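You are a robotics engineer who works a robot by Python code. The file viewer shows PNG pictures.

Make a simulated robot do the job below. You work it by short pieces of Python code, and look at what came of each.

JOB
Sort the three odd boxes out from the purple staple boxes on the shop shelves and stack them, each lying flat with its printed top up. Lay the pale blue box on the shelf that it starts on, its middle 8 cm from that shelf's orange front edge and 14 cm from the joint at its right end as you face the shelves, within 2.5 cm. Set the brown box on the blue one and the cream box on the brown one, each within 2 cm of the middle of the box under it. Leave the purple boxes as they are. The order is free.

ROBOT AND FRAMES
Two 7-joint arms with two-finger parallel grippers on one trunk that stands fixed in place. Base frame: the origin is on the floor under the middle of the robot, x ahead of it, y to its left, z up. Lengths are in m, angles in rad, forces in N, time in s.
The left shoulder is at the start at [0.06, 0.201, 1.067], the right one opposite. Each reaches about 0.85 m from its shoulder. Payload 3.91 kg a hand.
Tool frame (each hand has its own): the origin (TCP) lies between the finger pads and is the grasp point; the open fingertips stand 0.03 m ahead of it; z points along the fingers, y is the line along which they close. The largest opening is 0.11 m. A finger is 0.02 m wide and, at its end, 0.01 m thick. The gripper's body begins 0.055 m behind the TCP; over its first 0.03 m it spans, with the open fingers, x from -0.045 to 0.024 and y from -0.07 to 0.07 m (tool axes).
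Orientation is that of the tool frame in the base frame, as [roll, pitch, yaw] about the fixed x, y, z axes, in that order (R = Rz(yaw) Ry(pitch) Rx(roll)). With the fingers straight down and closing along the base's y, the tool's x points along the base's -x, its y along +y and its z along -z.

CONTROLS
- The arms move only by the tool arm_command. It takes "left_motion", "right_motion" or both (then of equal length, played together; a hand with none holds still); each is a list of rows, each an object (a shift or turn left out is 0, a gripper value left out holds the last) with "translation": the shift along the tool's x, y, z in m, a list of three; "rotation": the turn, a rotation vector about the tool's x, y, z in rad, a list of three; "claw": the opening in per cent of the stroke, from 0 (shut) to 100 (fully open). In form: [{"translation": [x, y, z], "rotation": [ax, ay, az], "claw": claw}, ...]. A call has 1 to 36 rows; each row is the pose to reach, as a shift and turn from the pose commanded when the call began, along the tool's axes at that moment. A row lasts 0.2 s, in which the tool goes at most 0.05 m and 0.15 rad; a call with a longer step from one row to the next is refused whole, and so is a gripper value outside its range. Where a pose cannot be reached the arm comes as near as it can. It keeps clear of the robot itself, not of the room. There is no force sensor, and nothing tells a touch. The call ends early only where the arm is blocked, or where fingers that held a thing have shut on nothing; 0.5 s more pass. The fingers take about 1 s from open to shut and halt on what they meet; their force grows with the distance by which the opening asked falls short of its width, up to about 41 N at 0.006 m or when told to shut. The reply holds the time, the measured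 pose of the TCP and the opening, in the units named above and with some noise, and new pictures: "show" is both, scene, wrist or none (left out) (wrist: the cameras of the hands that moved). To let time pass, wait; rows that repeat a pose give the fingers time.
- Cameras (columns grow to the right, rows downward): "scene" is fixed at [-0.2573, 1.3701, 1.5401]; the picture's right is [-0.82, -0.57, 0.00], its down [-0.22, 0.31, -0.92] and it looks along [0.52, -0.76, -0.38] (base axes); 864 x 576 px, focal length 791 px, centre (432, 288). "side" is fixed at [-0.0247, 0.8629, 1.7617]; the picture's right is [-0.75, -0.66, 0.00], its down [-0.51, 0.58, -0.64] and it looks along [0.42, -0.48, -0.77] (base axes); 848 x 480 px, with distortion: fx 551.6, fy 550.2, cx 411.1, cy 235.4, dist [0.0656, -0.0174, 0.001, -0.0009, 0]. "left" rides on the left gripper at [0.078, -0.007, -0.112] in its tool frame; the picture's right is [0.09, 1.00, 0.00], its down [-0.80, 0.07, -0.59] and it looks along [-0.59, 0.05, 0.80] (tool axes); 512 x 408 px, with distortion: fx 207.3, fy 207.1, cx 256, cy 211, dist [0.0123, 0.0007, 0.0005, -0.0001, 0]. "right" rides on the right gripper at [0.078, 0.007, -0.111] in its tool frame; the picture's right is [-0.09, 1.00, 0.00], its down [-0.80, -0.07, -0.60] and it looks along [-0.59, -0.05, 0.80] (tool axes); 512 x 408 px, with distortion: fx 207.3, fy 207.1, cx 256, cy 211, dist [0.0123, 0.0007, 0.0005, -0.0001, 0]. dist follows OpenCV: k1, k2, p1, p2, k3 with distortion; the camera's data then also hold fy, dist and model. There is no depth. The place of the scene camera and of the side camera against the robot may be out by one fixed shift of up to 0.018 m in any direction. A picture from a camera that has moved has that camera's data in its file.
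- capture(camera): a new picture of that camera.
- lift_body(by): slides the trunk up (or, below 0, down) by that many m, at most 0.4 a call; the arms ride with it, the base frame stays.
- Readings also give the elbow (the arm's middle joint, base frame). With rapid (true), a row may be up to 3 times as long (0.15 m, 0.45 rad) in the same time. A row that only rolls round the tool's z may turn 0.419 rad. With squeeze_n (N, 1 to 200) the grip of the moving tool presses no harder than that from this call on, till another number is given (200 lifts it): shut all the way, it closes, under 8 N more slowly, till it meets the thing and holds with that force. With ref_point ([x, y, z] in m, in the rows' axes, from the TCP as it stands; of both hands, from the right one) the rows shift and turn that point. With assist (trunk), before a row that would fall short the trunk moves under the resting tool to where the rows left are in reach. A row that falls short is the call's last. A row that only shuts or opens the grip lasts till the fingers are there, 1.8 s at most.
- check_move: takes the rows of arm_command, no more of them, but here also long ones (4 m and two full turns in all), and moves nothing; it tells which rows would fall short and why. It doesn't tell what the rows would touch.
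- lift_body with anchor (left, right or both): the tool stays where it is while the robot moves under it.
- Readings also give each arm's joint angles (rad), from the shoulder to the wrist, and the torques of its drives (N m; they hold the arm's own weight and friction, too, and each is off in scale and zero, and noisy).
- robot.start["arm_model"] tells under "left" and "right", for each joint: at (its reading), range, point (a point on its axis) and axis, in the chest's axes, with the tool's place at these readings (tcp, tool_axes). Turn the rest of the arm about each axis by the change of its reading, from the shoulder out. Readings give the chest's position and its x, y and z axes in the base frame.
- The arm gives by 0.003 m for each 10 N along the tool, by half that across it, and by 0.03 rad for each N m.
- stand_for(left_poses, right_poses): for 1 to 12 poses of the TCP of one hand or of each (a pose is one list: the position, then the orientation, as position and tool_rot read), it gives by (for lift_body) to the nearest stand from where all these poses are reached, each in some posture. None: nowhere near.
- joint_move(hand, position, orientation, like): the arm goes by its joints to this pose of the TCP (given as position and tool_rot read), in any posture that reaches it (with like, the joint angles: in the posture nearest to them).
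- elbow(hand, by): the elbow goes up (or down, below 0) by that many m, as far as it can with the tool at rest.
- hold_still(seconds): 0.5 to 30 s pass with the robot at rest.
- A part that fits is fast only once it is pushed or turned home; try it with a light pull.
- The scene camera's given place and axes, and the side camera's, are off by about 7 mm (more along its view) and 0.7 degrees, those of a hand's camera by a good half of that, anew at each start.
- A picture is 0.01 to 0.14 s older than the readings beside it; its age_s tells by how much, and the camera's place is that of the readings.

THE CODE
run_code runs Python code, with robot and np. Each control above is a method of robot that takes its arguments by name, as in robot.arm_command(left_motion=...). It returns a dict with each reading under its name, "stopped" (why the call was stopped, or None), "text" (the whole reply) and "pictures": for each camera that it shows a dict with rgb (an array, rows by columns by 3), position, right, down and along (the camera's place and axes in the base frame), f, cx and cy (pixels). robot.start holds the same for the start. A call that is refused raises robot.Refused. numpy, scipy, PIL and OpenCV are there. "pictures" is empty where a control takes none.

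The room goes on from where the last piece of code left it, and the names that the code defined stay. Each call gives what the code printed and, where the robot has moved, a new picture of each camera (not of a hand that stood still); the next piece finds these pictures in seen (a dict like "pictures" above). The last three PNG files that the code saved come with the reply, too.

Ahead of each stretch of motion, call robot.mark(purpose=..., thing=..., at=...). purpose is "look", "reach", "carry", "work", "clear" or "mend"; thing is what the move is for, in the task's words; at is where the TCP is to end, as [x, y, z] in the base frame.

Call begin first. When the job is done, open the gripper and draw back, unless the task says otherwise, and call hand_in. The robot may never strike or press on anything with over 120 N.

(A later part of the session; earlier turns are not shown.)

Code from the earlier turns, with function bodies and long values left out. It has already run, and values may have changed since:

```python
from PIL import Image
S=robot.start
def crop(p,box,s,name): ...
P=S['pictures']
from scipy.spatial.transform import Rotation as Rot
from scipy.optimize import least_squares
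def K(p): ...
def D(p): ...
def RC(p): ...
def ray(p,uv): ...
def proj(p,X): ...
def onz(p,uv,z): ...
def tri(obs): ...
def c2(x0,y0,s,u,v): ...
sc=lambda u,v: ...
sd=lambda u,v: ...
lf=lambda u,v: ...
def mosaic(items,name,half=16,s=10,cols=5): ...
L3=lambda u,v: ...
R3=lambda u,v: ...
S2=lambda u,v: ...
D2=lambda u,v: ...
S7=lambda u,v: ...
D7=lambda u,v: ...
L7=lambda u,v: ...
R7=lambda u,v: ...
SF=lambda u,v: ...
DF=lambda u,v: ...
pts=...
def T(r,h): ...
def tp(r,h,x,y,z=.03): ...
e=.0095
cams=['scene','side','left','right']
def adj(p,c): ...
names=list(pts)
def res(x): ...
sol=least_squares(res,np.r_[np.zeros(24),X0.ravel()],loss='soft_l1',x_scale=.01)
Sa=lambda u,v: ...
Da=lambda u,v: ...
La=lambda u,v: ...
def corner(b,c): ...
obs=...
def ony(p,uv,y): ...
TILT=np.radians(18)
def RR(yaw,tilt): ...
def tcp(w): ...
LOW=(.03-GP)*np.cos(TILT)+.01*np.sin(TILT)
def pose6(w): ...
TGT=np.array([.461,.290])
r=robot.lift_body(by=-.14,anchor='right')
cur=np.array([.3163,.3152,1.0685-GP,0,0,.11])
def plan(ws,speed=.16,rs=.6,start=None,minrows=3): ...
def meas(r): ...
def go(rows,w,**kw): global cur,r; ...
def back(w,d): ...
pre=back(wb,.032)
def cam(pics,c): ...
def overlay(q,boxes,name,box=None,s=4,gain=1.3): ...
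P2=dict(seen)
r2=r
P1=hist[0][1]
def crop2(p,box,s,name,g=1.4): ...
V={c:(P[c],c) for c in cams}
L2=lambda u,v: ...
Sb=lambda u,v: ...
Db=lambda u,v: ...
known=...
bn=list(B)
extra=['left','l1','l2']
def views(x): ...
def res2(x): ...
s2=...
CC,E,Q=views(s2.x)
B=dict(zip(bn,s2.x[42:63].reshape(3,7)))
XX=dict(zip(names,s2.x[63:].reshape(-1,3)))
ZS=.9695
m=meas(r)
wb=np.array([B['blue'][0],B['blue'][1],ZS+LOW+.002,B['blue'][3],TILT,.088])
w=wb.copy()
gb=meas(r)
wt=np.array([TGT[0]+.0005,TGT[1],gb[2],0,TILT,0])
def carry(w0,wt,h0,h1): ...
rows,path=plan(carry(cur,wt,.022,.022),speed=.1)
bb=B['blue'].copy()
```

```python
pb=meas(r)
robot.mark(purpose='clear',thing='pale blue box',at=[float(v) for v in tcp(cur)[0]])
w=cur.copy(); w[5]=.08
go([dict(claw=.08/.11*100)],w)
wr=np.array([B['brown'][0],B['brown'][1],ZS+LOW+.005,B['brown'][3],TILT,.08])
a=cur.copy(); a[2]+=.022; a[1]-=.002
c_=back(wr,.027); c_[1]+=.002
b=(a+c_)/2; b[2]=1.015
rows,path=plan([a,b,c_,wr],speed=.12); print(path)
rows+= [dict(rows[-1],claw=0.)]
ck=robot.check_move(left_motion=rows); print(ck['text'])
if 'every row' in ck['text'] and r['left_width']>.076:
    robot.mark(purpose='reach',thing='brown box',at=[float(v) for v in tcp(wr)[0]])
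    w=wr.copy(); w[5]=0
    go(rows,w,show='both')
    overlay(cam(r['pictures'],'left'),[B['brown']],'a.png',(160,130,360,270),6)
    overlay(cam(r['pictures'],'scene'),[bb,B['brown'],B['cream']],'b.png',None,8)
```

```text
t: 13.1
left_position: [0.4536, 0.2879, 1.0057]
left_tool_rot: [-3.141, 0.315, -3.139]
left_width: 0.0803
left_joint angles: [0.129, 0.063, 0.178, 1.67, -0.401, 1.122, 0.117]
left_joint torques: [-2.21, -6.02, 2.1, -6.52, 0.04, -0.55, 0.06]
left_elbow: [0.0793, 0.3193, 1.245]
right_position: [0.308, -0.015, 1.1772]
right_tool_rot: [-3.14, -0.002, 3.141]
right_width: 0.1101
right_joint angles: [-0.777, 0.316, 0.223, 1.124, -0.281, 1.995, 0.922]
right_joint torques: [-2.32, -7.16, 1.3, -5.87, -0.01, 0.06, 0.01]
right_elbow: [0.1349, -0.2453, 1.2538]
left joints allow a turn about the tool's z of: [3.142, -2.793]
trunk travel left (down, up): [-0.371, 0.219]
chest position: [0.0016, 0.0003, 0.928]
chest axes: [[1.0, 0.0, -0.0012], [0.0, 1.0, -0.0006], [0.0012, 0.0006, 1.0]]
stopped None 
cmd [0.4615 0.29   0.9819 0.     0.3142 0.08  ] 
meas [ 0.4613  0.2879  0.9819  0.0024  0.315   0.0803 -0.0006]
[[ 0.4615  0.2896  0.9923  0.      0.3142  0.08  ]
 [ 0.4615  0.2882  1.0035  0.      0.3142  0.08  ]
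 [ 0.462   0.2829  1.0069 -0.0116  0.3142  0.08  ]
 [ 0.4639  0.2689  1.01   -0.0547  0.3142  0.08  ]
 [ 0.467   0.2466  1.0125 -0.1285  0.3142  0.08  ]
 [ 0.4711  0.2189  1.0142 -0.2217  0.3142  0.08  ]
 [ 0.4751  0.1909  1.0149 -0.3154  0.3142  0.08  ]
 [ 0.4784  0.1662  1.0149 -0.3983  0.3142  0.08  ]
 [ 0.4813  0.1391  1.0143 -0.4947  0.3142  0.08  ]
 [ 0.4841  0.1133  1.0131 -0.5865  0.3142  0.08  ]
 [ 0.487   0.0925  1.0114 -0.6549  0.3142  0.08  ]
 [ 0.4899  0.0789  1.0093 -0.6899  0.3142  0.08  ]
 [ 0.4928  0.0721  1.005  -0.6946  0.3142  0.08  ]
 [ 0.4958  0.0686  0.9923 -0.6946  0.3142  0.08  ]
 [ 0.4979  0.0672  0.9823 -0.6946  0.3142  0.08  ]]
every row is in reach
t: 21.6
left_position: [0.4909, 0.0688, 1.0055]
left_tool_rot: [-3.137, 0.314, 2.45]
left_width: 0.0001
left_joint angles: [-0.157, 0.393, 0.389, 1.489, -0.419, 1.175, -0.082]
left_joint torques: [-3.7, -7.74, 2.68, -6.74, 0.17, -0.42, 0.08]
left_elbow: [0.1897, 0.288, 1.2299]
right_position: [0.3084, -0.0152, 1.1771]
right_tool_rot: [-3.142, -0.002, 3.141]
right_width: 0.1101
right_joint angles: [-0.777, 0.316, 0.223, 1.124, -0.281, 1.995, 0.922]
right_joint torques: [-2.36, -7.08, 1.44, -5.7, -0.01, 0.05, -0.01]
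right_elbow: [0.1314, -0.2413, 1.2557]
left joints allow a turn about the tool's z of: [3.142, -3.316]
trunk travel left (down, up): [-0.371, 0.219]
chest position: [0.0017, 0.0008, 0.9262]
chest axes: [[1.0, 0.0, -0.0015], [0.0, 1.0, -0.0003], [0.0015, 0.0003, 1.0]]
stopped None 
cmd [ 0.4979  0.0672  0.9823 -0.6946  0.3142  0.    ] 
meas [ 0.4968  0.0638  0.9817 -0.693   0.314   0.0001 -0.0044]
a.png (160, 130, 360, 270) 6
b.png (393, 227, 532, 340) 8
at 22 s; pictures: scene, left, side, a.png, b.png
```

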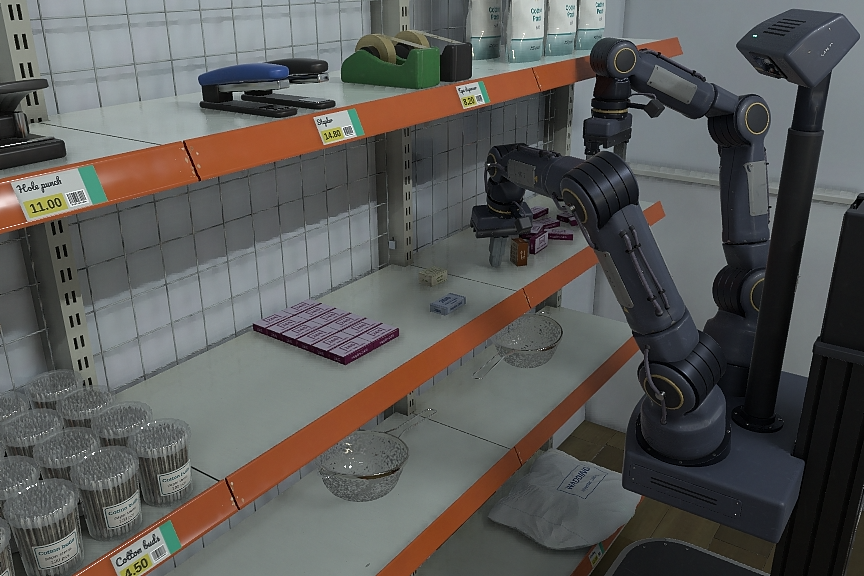

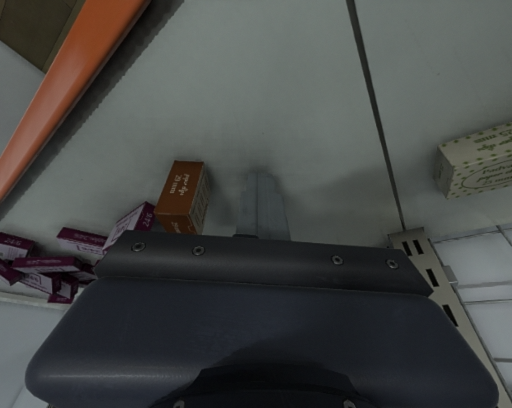

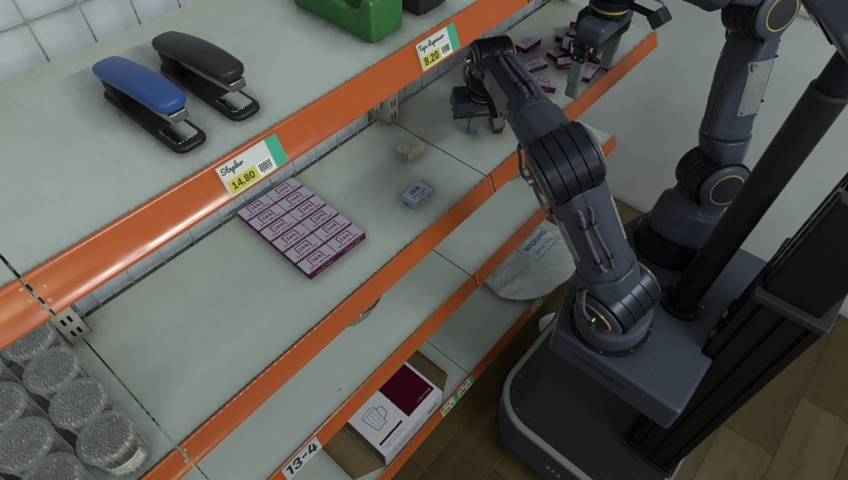

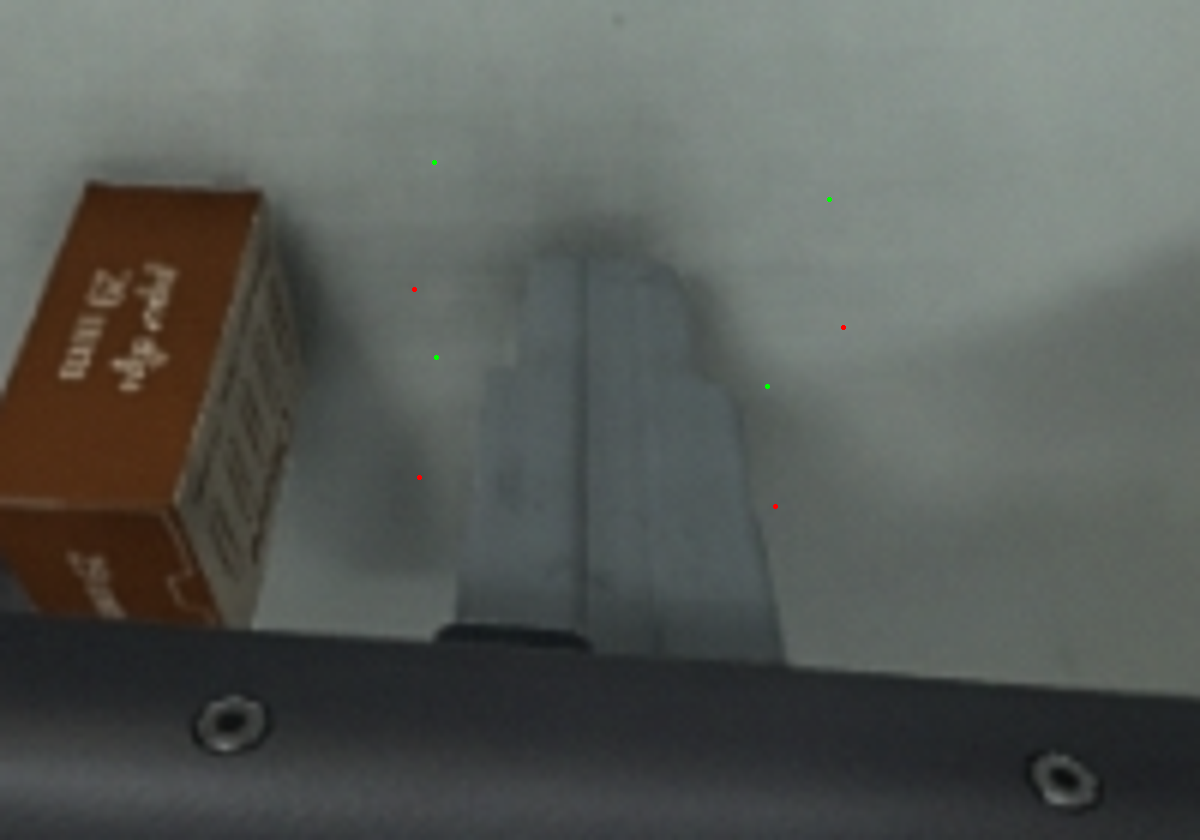

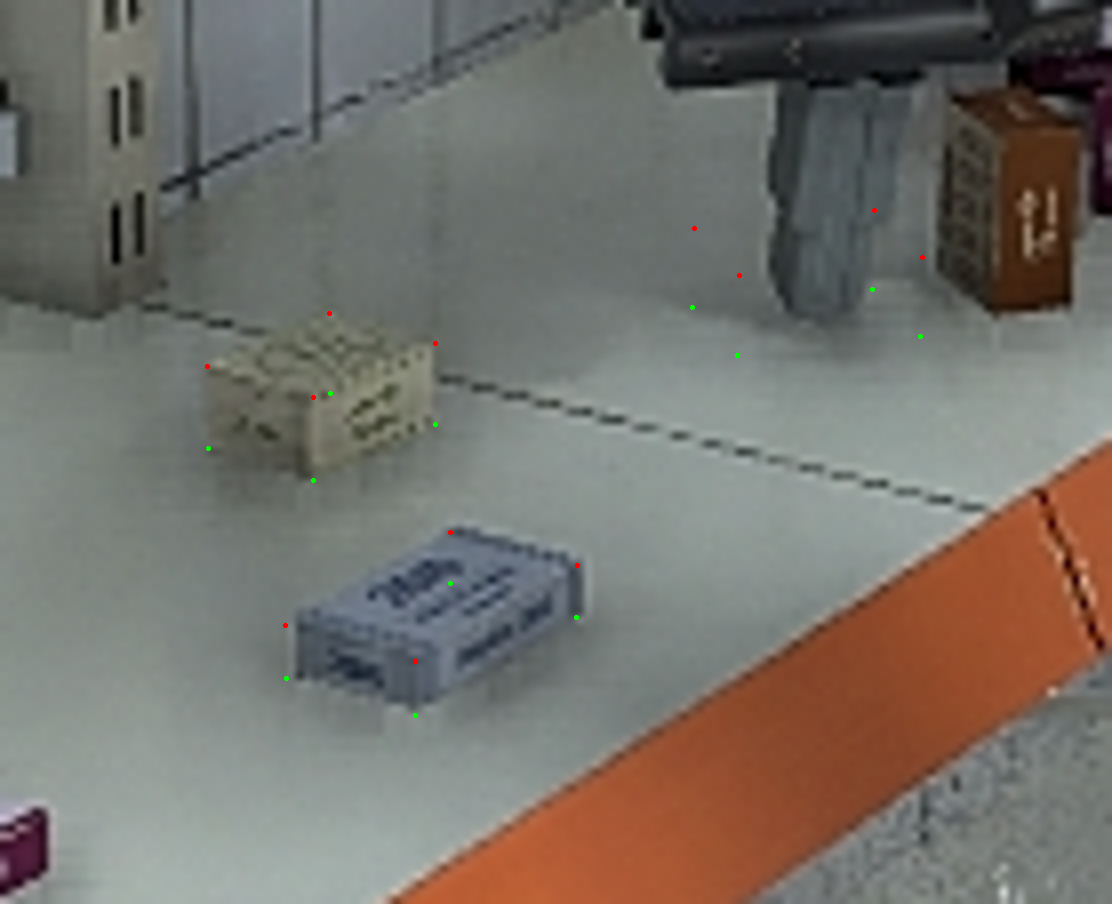

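```python
P3=dict(seen); r3=r
P3['right']=robot.capture(camera='right')['pictures']['right']
def pair(p,q,box,s,name,g=1.5):
    ims=[Image.fromarray(np.clip(a['rgb']*g,0,255).astype(np.uint8)).crop(box) for a in (p,q)]
    M=Image.new('RGB',(ims[0].width*s,ims[0].height*s*2))
    for i,im in enumerate(ims): M.paste(im.resize((im.width*s,im.height*s),Image.BICUBIC),(0,i*im.height*s))
    M.save(name)
pair(P['scene'],P3['scene'],(470,200,600,275),10,'a.png')
pair(P['right'],P3['right'],(40,150,360,280),5,'b.png')
crop2(P3['left'],(90,140,250,260),9,'c.png',1.7)
```

```text
at 22 s; pictures: a.png, b.png, c.png
```

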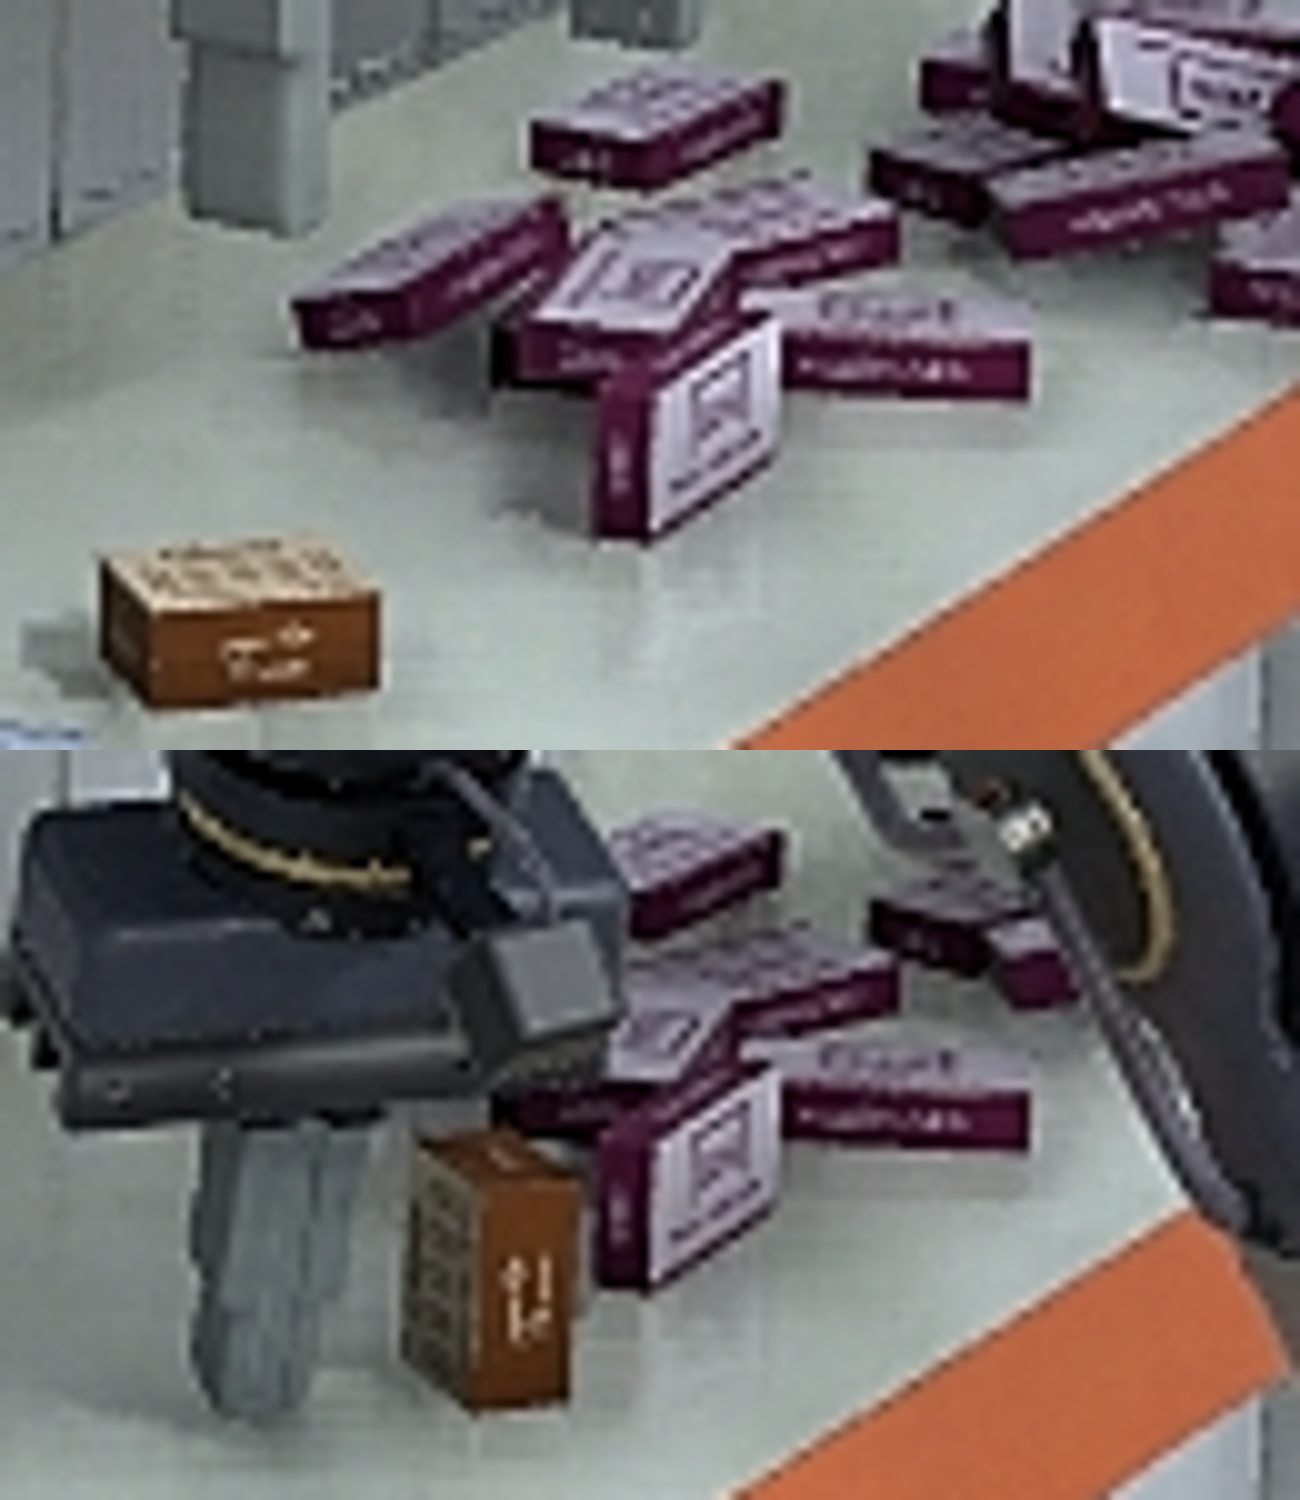

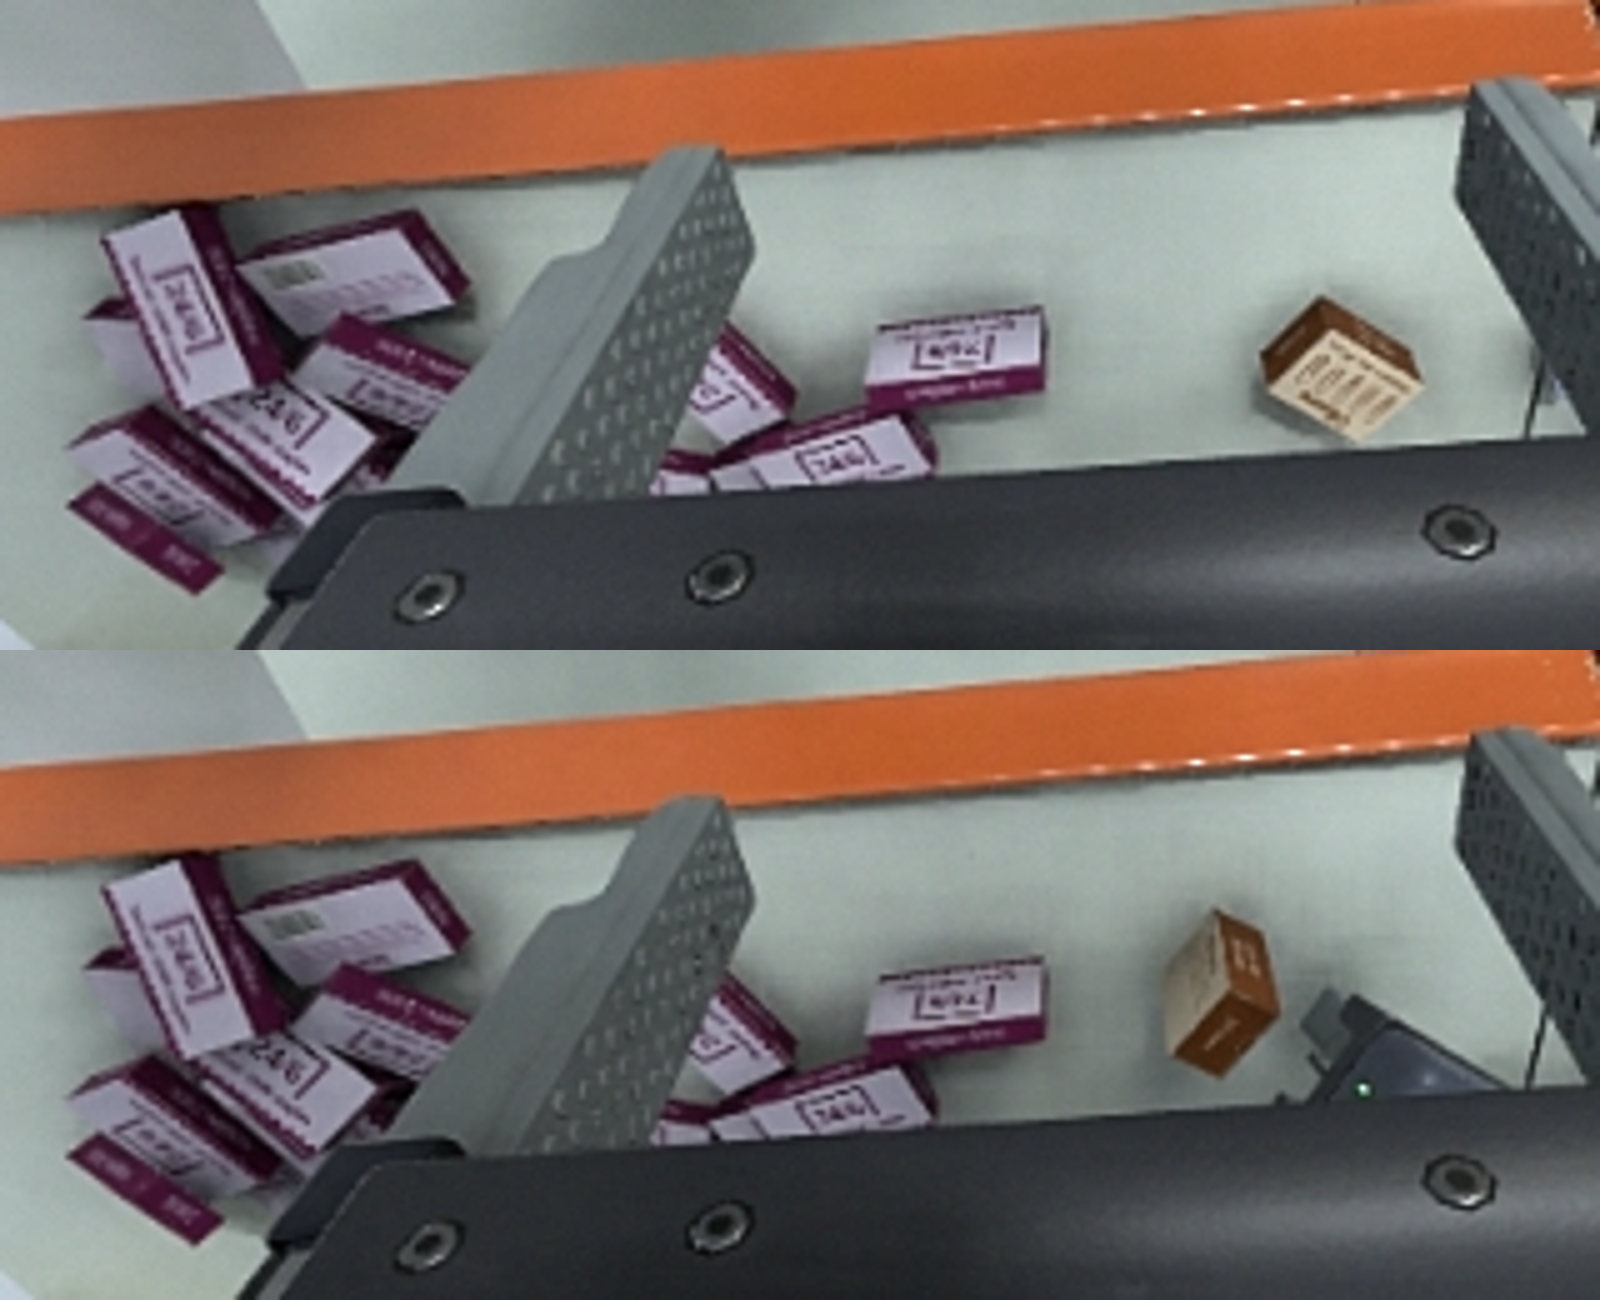

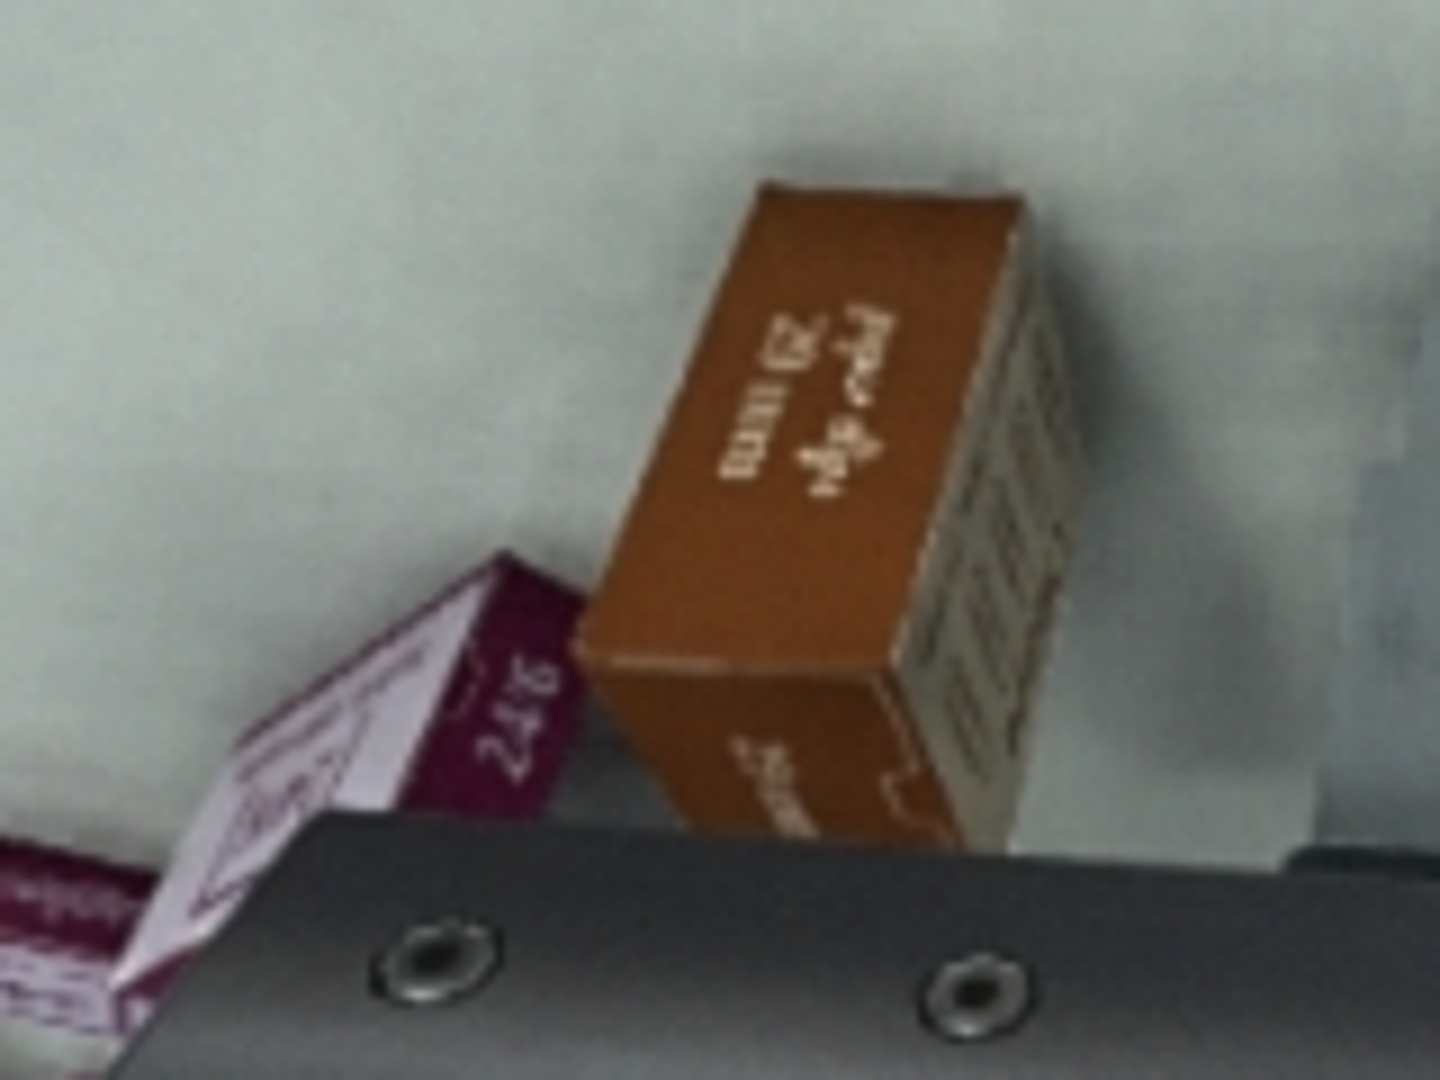

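```python
Q3={c:cam(P3,c) for c in cams}
Lc=lambda u,v:('left',c2(90,140,9,u,v)); Sc=lambda u,v:('scene',c2(470,200,10,u,v-750)); Rc=lambda u,v:('right',c2(40,150,5,u,v-650))
ob=[((-1,-1,0),Lc(760,180)),((-1,1,0),Lc(1027,193)),((-1,1,1),Lc(893,673)),((-1,-1,1),Lc(570,657)),
((-1,-1,0),Sc(570,1402)),((-1,1,0),Sc(472,1412)),((1,1,0),Sc(403,1352)),((-1,1,1),Sc(482,1187)),((-1,-1,1),Sc(580,1178)),((1,1,1),Sc(412,1138)),
((-1,-1,0),Rc(1216,908)),((-1,1,1),Rc(1281,1014)),((1,1,1),Rc(1222,1079)),((1,-1,1),Rc(1171,1053)),((-1,-1,1),Rc(1228,987))]
f=lambda b:np.r_[np.concatenate([proj(Q3[c],corner(b,k_))[0]-uv for k_,(c,uv) in ob]),(b[2]-ZS)/.001]
s=least_squares(f,[.46,.025,ZS,-.7,.0356,.0213,.048],x_scale=.01); BS=s.x; print(BS,np.degrees(BS[3]),np.sqrt(np.mean(s.fun**2)))
print('purple corner',onz(Q3['left'],Lc(503,548)[1],ZS))
print('upright',onz(Q3['scene'],c2(393,227,8,95,318),ZS),onz(Q3['scene'],c2(393,227,8,162,288),ZS))
AM=S['arm_model']['left']
def fk(q,chest=np.array([.0017,0,.928])):
    R=np.eye(3);t=np.zeros(3);ps=[]
    for i in range(7):
        p=np.array(AM['point'][i]);ps.append(R@p+t+chest)
        Ri=Rot.from_rotvec(np.array(AM['axis'][i])*(q[i]-AM['at'][i])).as_matrix()
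        t=t+R@(p-Ri@p);R=R@Ri
    return R@np.array(AM['tcp'])+t+chest,R@np.array(AM['tool_axes']).T,ps
def follow(path,q):
    q=np.array(q,float);lo,hi=np.array(AM['range']).T
    for w in path:
        t,R=tcp(w);q0=q.copy()
        def f(q):
            a,b,_=fk(q);return np.r_[(a-t)*100,Rot.from_matrix(b.T@R).as_rotvec()*30,(q-q0)*.3]
        q=least_squares(f,q0,bounds=(lo,hi)).x; ps=fk(q)[2]
        print(w[:5].round(3),'q',q.round(2),'elb',ps[3].round(2),'wr',ps[5].round(3))
    return q
AL=np.radians(40)
ws=np.array([BS[0],BS[1],ZS+.024,BS[3]+np.pi/2,-AL,.075])
pre=back(ws,.05)
a=cur.copy(); a[:3]+=[.003,.004,.035]; a[3]+=.15; a[4]-=.08
b=(a+pre)/2; b[:3]=[.5,.068,1.045]; b[5]=.02
rowsA,pathA=plan([a,b,pre],speed=.1,rs=.55); print(len(rowsA))
q=follow(list(pathA)+[ws],r['left_joint angles'])
```

```text
[ 0.4693  0.0171  0.9682 -0.6636  0.0363  0.022   0.0481] -38.01954120165624 0.6934748910486502
purple corner [ 0.4643 -0.0432  0.9695]
upright [0.6479 0.1659 0.9695] [0.6468 0.1388 0.9695]
23
[ 0.499  0.068  0.99  -0.667  0.3  ] q [-0.17  0.4   0.38  1.46 -0.42  1.21 -0.07] elb [0.19 0.29 1.23] wr [0.445 0.11  1.21 ]
[ 0.5    0.069  1.001 -0.63   0.281] q [-0.19  0.4   0.37  1.41 -0.43  1.27 -0.03] elb [0.19 0.28 1.23] wr [0.448 0.107 1.222]
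[ 0.501  0.071  1.012 -0.583  0.256] q [-0.22  0.42  0.36  1.36 -0.44  1.33  0.02] elb [0.19 0.28 1.23] wr [0.452 0.103 1.235]
[ 0.501  0.071  1.019 -0.527  0.224] q [-0.24  0.44  0.35  1.31 -0.45  1.4   0.08] elb [0.2  0.27 1.23] wr [0.457 0.097 1.243]
[ 0.501  0.071  1.024 -0.462  0.185] q [-0.27  0.46  0.33  1.25 -0.46  1.46  0.14] elb [0.21 0.27 1.23] wr [0.463 0.09  1.25 ]
[ 0.501  0.071  1.028 -0.389  0.141] q [-0.3   0.5   0.32  1.19 -0.47  1.53  0.21] elb [0.21 0.26 1.22] wr [0.471 0.083 1.256]
[ 0.501  0.071  1.033 -0.309  0.09 ] q [-0.33  0.53  0.3   1.12 -0.46  1.61  0.28] elb [0.22 0.25 1.22] wr [0.481 0.077 1.262]
[ 0.501  0.07   1.037 -0.224  0.035] q [-0.35  0.58  0.28  1.05 -0.45  1.7   0.34] elb [0.23 0.24 1.22] wr [0.493 0.072 1.266]
[ 0.501  0.07   1.04  -0.134 -0.024] q [-0.36  0.62  0.26  0.96 -0.44  1.78  0.42] elb [0.24 0.23 1.21] wr [0.506 0.069 1.27 ]
[ 0.5    0.07   1.042 -0.042 -0.085] q [-0.37  0.67  0.24  0.88 -0.41  1.86  0.49] elb [0.26 0.22 1.2 ] wr [0.52  0.069 1.272]
[ 0.5    0.069  1.044  0.052 -0.148] q [-0.37  0.71  0.23  0.8  -0.38  1.94  0.56] elb [0.27 0.21 1.2 ] wr [0.534 0.071 1.272]
[ 0.5    0.068  1.045  0.146 -0.209] q [-0.37  0.75  0.22  0.73 -0.33  2.01  0.64] elb [0.28 0.21 1.19] wr [0.547 0.075 1.27 ]
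[ 0.5    0.067  1.045  0.238 -0.269] q [-0.51  0.77 -0.21  0.71 -0.03  2.01  0.61] elb [0.27 0.18 1.2 ] wr [0.555 0.083 1.265]
[ 0.499  0.066  1.045  0.329 -0.327] q [-0.47  0.76 -0.17  0.73  0.    2.01  0.71] elb [0.27 0.18 1.19] wr [0.56  0.092 1.258]
[ 0.498  0.063  1.044  0.418 -0.384] q [-0.41  0.76 -0.07  0.74  0.    2.01  0.83] elb [0.27 0.2  1.19] wr [0.565 0.101 1.251]
[ 0.497  0.061  1.043  0.503 -0.438] q [-0.35  0.76  0.04  0.74  0.    2.01  0.95] elb [0.28 0.21 1.19] wr [0.57  0.11  1.245]
[ 0.496  0.058  1.042  0.583 -0.49 ] q [-0.29  0.77  0.14  0.74  0.    2.01  1.07] elb [0.29 0.22 1.18] wr [0.575 0.119 1.239]
[ 0.494  0.054  1.04   0.657 -0.537] q [-0.23  0.78  0.24  0.73  0.    2.01  1.17] elb [0.29 0.23 1.17] wr [0.58  0.128 1.234]
[ 0.493  0.051  1.039  0.725 -0.581] q [-0.19  0.8   0.31  0.72  0.01  2.01  1.26] elb [0.3  0.24 1.17] wr [0.585 0.135 1.23 ]
[ 0.492  0.049  1.037  0.785 -0.619] q [-0.17  0.79  0.32  0.74  0.05  1.98  1.31] elb [0.3  0.24 1.17] wr [0.586 0.143 1.224]
[ 0.491  0.046  1.035  0.836 -0.652] q [-0.15  0.77  0.32  0.79  0.09  1.94  1.35] elb [0.29 0.25 1.17] wr [0.584 0.149 1.218]
[ 0.49   0.044  1.033  0.877 -0.679] q [-0.13  0.76  0.32  0.83  0.12  1.9   1.38] elb [0.29 0.26 1.17] wr [0.582 0.155 1.212]
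[ 0.489  0.042  1.032  0.907 -0.698] q [-0.11  0.74  0.32  0.86  0.15  1.87  1.39] elb [0.29 0.26 1.17] wr [0.58  0.159 1.208]
[ 0.469  0.017  0.994  0.907 -0.698] q [-0.11  0.7   0.33  1.07  0.15  1.69  1.38] elb [0.28 0.27 1.18] wr [0.56  0.133 1.17 ]
at 22 s; pictures: none, as the robot has not moved
```

```python
AL=np.radians(37)
vv=np.array([-np.sin(BS[3]),np.cos(BS[3]),0]); c0=np.array([BS[0],BS[1],0]); PSI=BS[3]+np.pi/2
ws=np.r_[c0+vv*.003+[0,0,ZS+.022],PSI,-AL,.07]
pre=np.r_[c0+vv*.036+[0,0,1.012],PSI,-AL,.07]
a=cur.copy(); a[:3]+=[.001,-.001,.02]; a[3]+=.3; a[4]-=.06
b=np.r_[c0+vv*.051+[0,0,1.014],.3,-.15,.02]
rowsA,pathA=plan([a,b,pre],speed=.1,rs=.6); print(len(rowsA))
q=follow(list(pathA)+[ws],r['left_joint angles'])
BT=np.array([pb[0]-.0005,pb[1]])
wp=np.array([BT[0],BT[1]+.002,ZS+.0127+.0107+.003,np.pi/2,np.pi/2-AL,0])
w0=ws.copy();w0[5]=0
k1=w0.copy();k1[2]+=.025;k1[1]+=.003
k2=np.array([.463,.15,1.035,1.25,.1,0])
k3=wp.copy();k3[2]+=.03;k3[1]-=.003
rowsB,pathB=plan([k1,k2,k3],speed=.1,rs=.55,start=w0); print(len(rowsB))
follow(list(pathB)+[wp],q)
def rel(ws_):
    t0,R0_=tcp(cur); return [dict(translation=(R0_.T@(tcp(w)[0]-t0)).tolist(),rotation=Rot.from_matrix(R0_.T@tcp(w)[1]).as_rotvec().tolist()) for w in ws_]
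print(robot.check_move(left_motion=rowsA+rel([ws,k1]+list(pathB[5::3])+[k3,wp]))['text'])
```

```text
21
[ 0.498  0.067  0.986 -0.655  0.309] q [-0.16  0.39  0.38  1.48 -0.43  1.18 -0.05] elb [0.19 0.29 1.23] wr [0.443 0.11  1.205]
[ 0.498  0.067  0.99  -0.599  0.301] q [-0.19  0.39  0.37  1.47 -0.44  1.2   0.02] elb [0.19 0.29 1.23] wr [0.442 0.105 1.21 ]
[ 0.498  0.067  0.995 -0.532  0.288] q [-0.22  0.4   0.35  1.44 -0.46  1.23  0.09] elb [0.19 0.28 1.23] wr [0.442 0.1   1.216]
[ 0.499  0.066  1.    -0.454  0.27 ] q [-0.25  0.41  0.34  1.42 -0.47  1.27  0.18] elb [0.19 0.28 1.23] wr [0.444 0.093 1.222]
[ 0.499  0.066  1.003 -0.369  0.246] q [-0.28  0.43  0.32  1.38 -0.48  1.32  0.27] elb [0.19 0.27 1.23] wr [0.447 0.086 1.226]
[ 0.499  0.065  1.005 -0.278  0.213] q [-0.31  0.45  0.3   1.34 -0.49  1.37  0.36] elb [0.2  0.26 1.23] wr [0.453 0.079 1.23 ]
[ 0.5    0.064  1.008 -0.183  0.167] q [-0.34  0.49  0.28  1.28 -0.49  1.44  0.45] elb [0.21 0.25 1.23] wr [0.462 0.071 1.235]
[ 0.5    0.063  1.01  -0.084  0.112] q [-0.36  0.53  0.26  1.21 -0.47  1.52  0.53] elb [0.22 0.25 1.22] wr [0.474 0.065 1.238]
[0.5   0.062 1.012 0.016 0.048] q [-0.37  0.57  0.24  1.13 -0.45  1.61  0.61] elb [0.23 0.24 1.22] wr [0.489 0.062 1.241]
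[ 0.5    0.06   1.013  0.116 -0.021] q [-0.38  0.62  0.22  1.05 -0.41  1.69  0.68] elb [0.24 0.23 1.21] wr [0.505 0.061 1.243]
[ 0.501  0.059  1.014  0.215 -0.091] q [-0.37  0.66  0.21  0.98 -0.36  1.76  0.76] elb [0.25 0.22 1.2 ] wr [0.521 0.063 1.243]
[ 0.501  0.057  1.014  0.313 -0.159] q [-0.36  0.7   0.2   0.91 -0.31  1.82  0.84] elb [0.26 0.22 1.2 ] wr [0.535 0.068 1.241]
[ 0.5    0.056  1.014  0.407 -0.226] q [-0.35  0.73  0.19  0.86 -0.26  1.86  0.92] elb [0.27 0.22 1.19] wr [0.548 0.076 1.238]
[ 0.5    0.054  1.014  0.496 -0.293] q [-0.32  0.75  0.19  0.83 -0.2   1.89  0.99] elb [0.28 0.22 1.19] wr [0.558 0.085 1.234]
[ 0.498  0.052  1.014  0.58  -0.358] q [-0.3   0.76  0.19  0.81 -0.13  1.91  1.07] elb [0.28 0.22 1.18] wr [0.566 0.097 1.229]
[ 0.497  0.051  1.014  0.657 -0.422] q [-0.27  0.76  0.19  0.81 -0.07  1.91  1.14] elb [0.29 0.23 1.18] wr [0.572 0.108 1.223]
[ 0.496  0.049  1.013  0.726 -0.481] q [-0.24  0.76  0.2   0.83 -0.01  1.9   1.2 ] elb [0.29 0.23 1.18] wr [0.575 0.12  1.217]
[ 0.494  0.048  1.013  0.787 -0.534] q [-0.22  0.75  0.2   0.85  0.04  1.88  1.25] elb [0.29 0.24 1.18] wr [0.577 0.131 1.211]
[ 0.493  0.047  1.013  0.838 -0.581] q [-0.19  0.74  0.2   0.87  0.09  1.86  1.29] elb [0.28 0.24 1.18] wr [0.578 0.141 1.205]
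[ 0.492  0.046  1.012  0.878 -0.618] q [-0.17  0.73  0.21  0.9   0.13  1.83  1.31] elb [0.28 0.25 1.18] wr [0.577 0.149 1.2  ]
[ 0.491  0.045  1.012  0.907 -0.646] q [-0.16  0.72  0.21  0.92  0.16  1.82  1.33] elb [0.28 0.25 1.18] wr [0.577 0.154 1.196]
[ 0.471  0.019  0.992  0.907 -0.646] q [-0.18  0.69  0.22  1.08  0.16  1.69  1.35] elb [0.27 0.25 1.19] wr [0.556 0.128 1.175]
22
[ 0.471  0.02   0.999  0.907 -0.646] q [-0.19  0.68  0.22  1.05  0.17  1.71  1.36] elb [0.27 0.25 1.19] wr [0.556 0.129 1.183]
[ 0.471  0.021  1.01   0.907 -0.646] q [-0.2   0.68  0.22  1.02  0.17  1.74  1.37] elb [0.27 0.25 1.19] wr [0.556 0.13  1.194]
[ 0.471  0.023  1.017  0.907 -0.646] q [-0.2   0.68  0.22  1.01  0.17  1.76  1.37] elb [0.27 0.25 1.19] wr [0.556 0.132 1.201]
[ 0.471  0.027  1.02   0.914 -0.631] q [-0.2   0.67  0.22  1.01  0.16  1.76  1.38] elb [0.27 0.25 1.19] wr [0.554 0.135 1.206]
[ 0.47   0.035  1.024  0.933 -0.591] q [-0.21  0.64  0.2   1.02  0.14  1.76  1.39] elb [0.26 0.25 1.2 ] wr [0.547 0.138 1.215]
[ 0.469  0.047  1.027  0.965 -0.524] q [-0.22  0.6   0.18  1.05  0.09  1.74  1.41] elb [0.25 0.26 1.21] wr [0.535 0.142 1.226]
[ 0.468  0.063  1.029  1.01  -0.429] q [-0.24  0.54  0.16  1.09  0.02  1.72  1.44] elb [0.23 0.26 1.21] wr [0.519 0.144 1.239]
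[ 0.467  0.082  1.032  1.064 -0.314] q [-0.28  0.49  0.13  1.13 -0.07  1.69  1.48] elb [0.21 0.26 1.22] wr [0.501 0.144 1.25 ]
[ 0.465  0.103  1.033  1.123 -0.186] q [-0.32  0.44  0.1   1.18 -0.18  1.67  1.54] elb [0.2  0.26 1.23] wr [0.484 0.141 1.259]
[ 0.464  0.124  1.034  1.182 -0.055] q [-0.36  0.41  0.07  1.22 -0.29  1.66  1.61] elb [0.19 0.26 1.24] wr [0.469 0.136 1.264]
[0.463 0.144 1.035 1.235 0.065] q [-0.4   0.38  0.05  1.26 -0.4   1.66  1.67] elb [0.18 0.26 1.24] wr [0.458 0.13  1.264]
[0.463 0.161 1.035 1.279 0.168] q [-0.43  0.37  0.02  1.29 -0.49  1.66  1.72] elb [0.17 0.26 1.24] wr [0.452 0.125 1.262]
[0.462 0.178 1.035 1.32  0.269] q [-0.45  0.36  0.    1.32 -0.58  1.67  1.77] elb [0.17 0.26 1.24] wr [0.447 0.119 1.257]
[0.462 0.195 1.034 1.36  0.368] q [-0.48  0.36 -0.02  1.35 -0.66  1.68  1.81] elb [0.17 0.26 1.24] wr [0.445 0.114 1.249]
[0.462 0.211 1.034 1.398 0.464] q [-0.49  0.37 -0.04  1.38 -0.74  1.69  1.86] elb [0.17 0.25 1.24] wr [0.444 0.109 1.24 ]
[0.461 0.226 1.033 1.434 0.554] q [-0.51  0.38 -0.06  1.4  -0.81  1.71  1.9 ] elb [0.17 0.25 1.24] wr [0.445 0.106 1.229]
[0.461 0.24  1.032 1.466 0.639] q [-0.52  0.39 -0.08  1.43 -0.88  1.72  1.93] elb [0.17 0.25 1.24] wr [0.447 0.103 1.217]
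[0.461 0.253 1.031 1.495 0.716] q [-0.52  0.4  -0.1   1.45 -0.94  1.73  1.96] elb [0.18 0.25 1.24] wr [0.45  0.102 1.204]
[0.461 0.264 1.029 1.52  0.785] q [-0.53  0.42 -0.12  1.47 -0.99  1.74  1.99] elb [0.18 0.24 1.24] wr [0.453 0.102 1.192]
[0.461 0.274 1.028 1.542 0.843] q [-0.53  0.43 -0.14  1.49 -1.03  1.75  2.01] elb [0.18 0.24 1.24] wr [0.456 0.102 1.181]
[0.461 0.281 1.027 1.559 0.891] q [-0.53  0.44 -0.16  1.5  -1.06  1.76  2.03] elb [0.19 0.24 1.24] wr [0.459 0.102 1.171]
[0.461 0.287 1.026 1.571 0.925] q [-0.53  0.45 -0.17  1.51 -1.08  1.77  2.04] elb [0.19 0.24 1.24] wr [0.461 0.103 1.164]
[0.461 0.29  0.996 1.571 0.925] q [-0.5   0.47 -0.17  1.57 -1.08  1.7   2.11] elb [0.2  0.23 1.24] wr [0.461 0.106 1.134]
every row is in reach
at 22 s; pictures: scene, side
```

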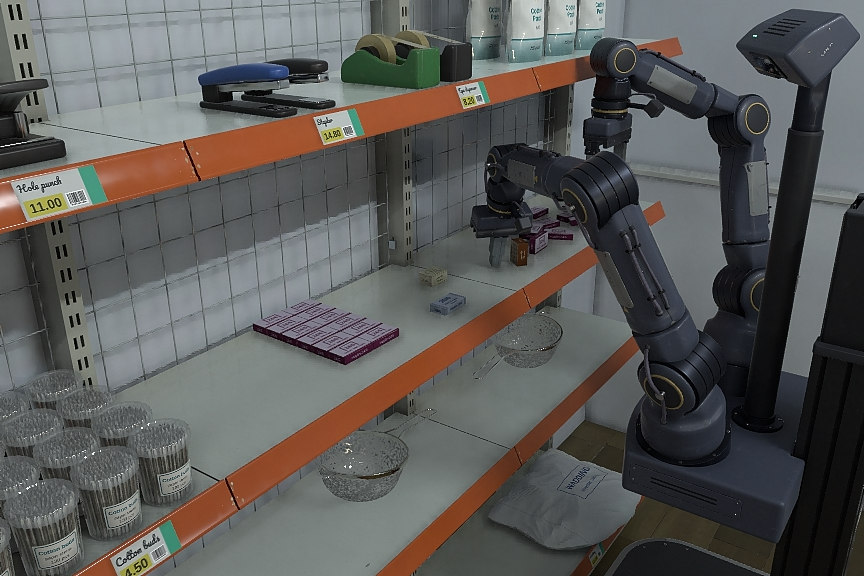

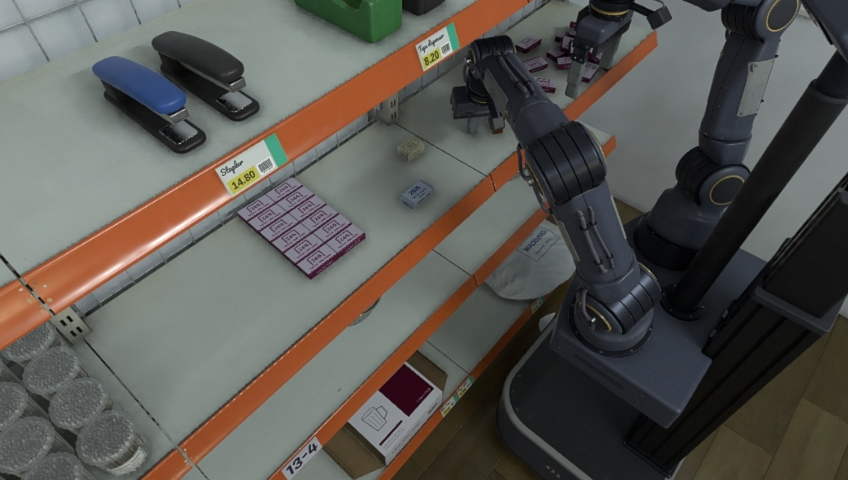

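```python
robot.mark(purpose='mend',thing='brown box',at=[float(v) for v in tcp(ws)[0]])
go(rowsA,pre,show='both')
overlay(cam(r['pictures'],'left'),[BS],'a.png',(160,110,360,260),6)
overlay(cam(r['pictures'],'scene'),[BS],'b.png',(470,215,560,285),10)
pr=robot.capture(camera='right')['pictures']
overlay(cam(pr,'right'),[BS],'c.png',(240,180,340,250),10)
```

```text
t: 26.8
left_position: [0.4991, 0.0573, 1.0314]
left_tool_rot: [-3.139, -0.644, -2.236]
left_width: 0.0697
left_joint angles: [-0.157, 0.714, 0.223, 0.93, 0.148, 1.806, 1.337]
left_joint torques: [-4.26, -11.21, 2.28, -5.59, 0.83, 0.05, 0.03]
left_elbow: [0.2795, 0.2554, 1.1814]
right_position: [0.3084, -0.0153, 1.177]
right_tool_rot: [-3.142, -0.002, 3.141]
right_width: 0.1101
right_joint angles: [-0.777, 0.316, 0.225, 1.124, -0.281, 1.997, 0.922]
right_joint torques: [-2.17, -7.35, 1.56, -6.03, -0.02, 0.06, 0.02]
right_elbow: [0.1334, -0.2402, 1.2543]
left joints allow a turn about the tool's z of: [4.887, -1.745]
trunk travel left (down, up): [-0.371, 0.219]
chest position: [0.002, 0.0008, 0.9259]
chest axes: [[1.0, 0.0, -0.0018], [0.0, 1.0, -0.0002], [0.0018, 0.0002, 1.0]]
stopped None 
cmd [ 0.4915  0.0454  1.012   0.9072 -0.6458  0.07  ] 
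meas [ 0.4899  0.0455  1.0114  0.9071 -0.644   0.0697 -0.0021]
a.png (160, 110, 360, 260) 6
b.png (470, 215, 560, 285) 10
c.png (240, 180, 340, 250) 10
at 27 s; pictures: scene, left, side, a.png, b.png, c.png
```

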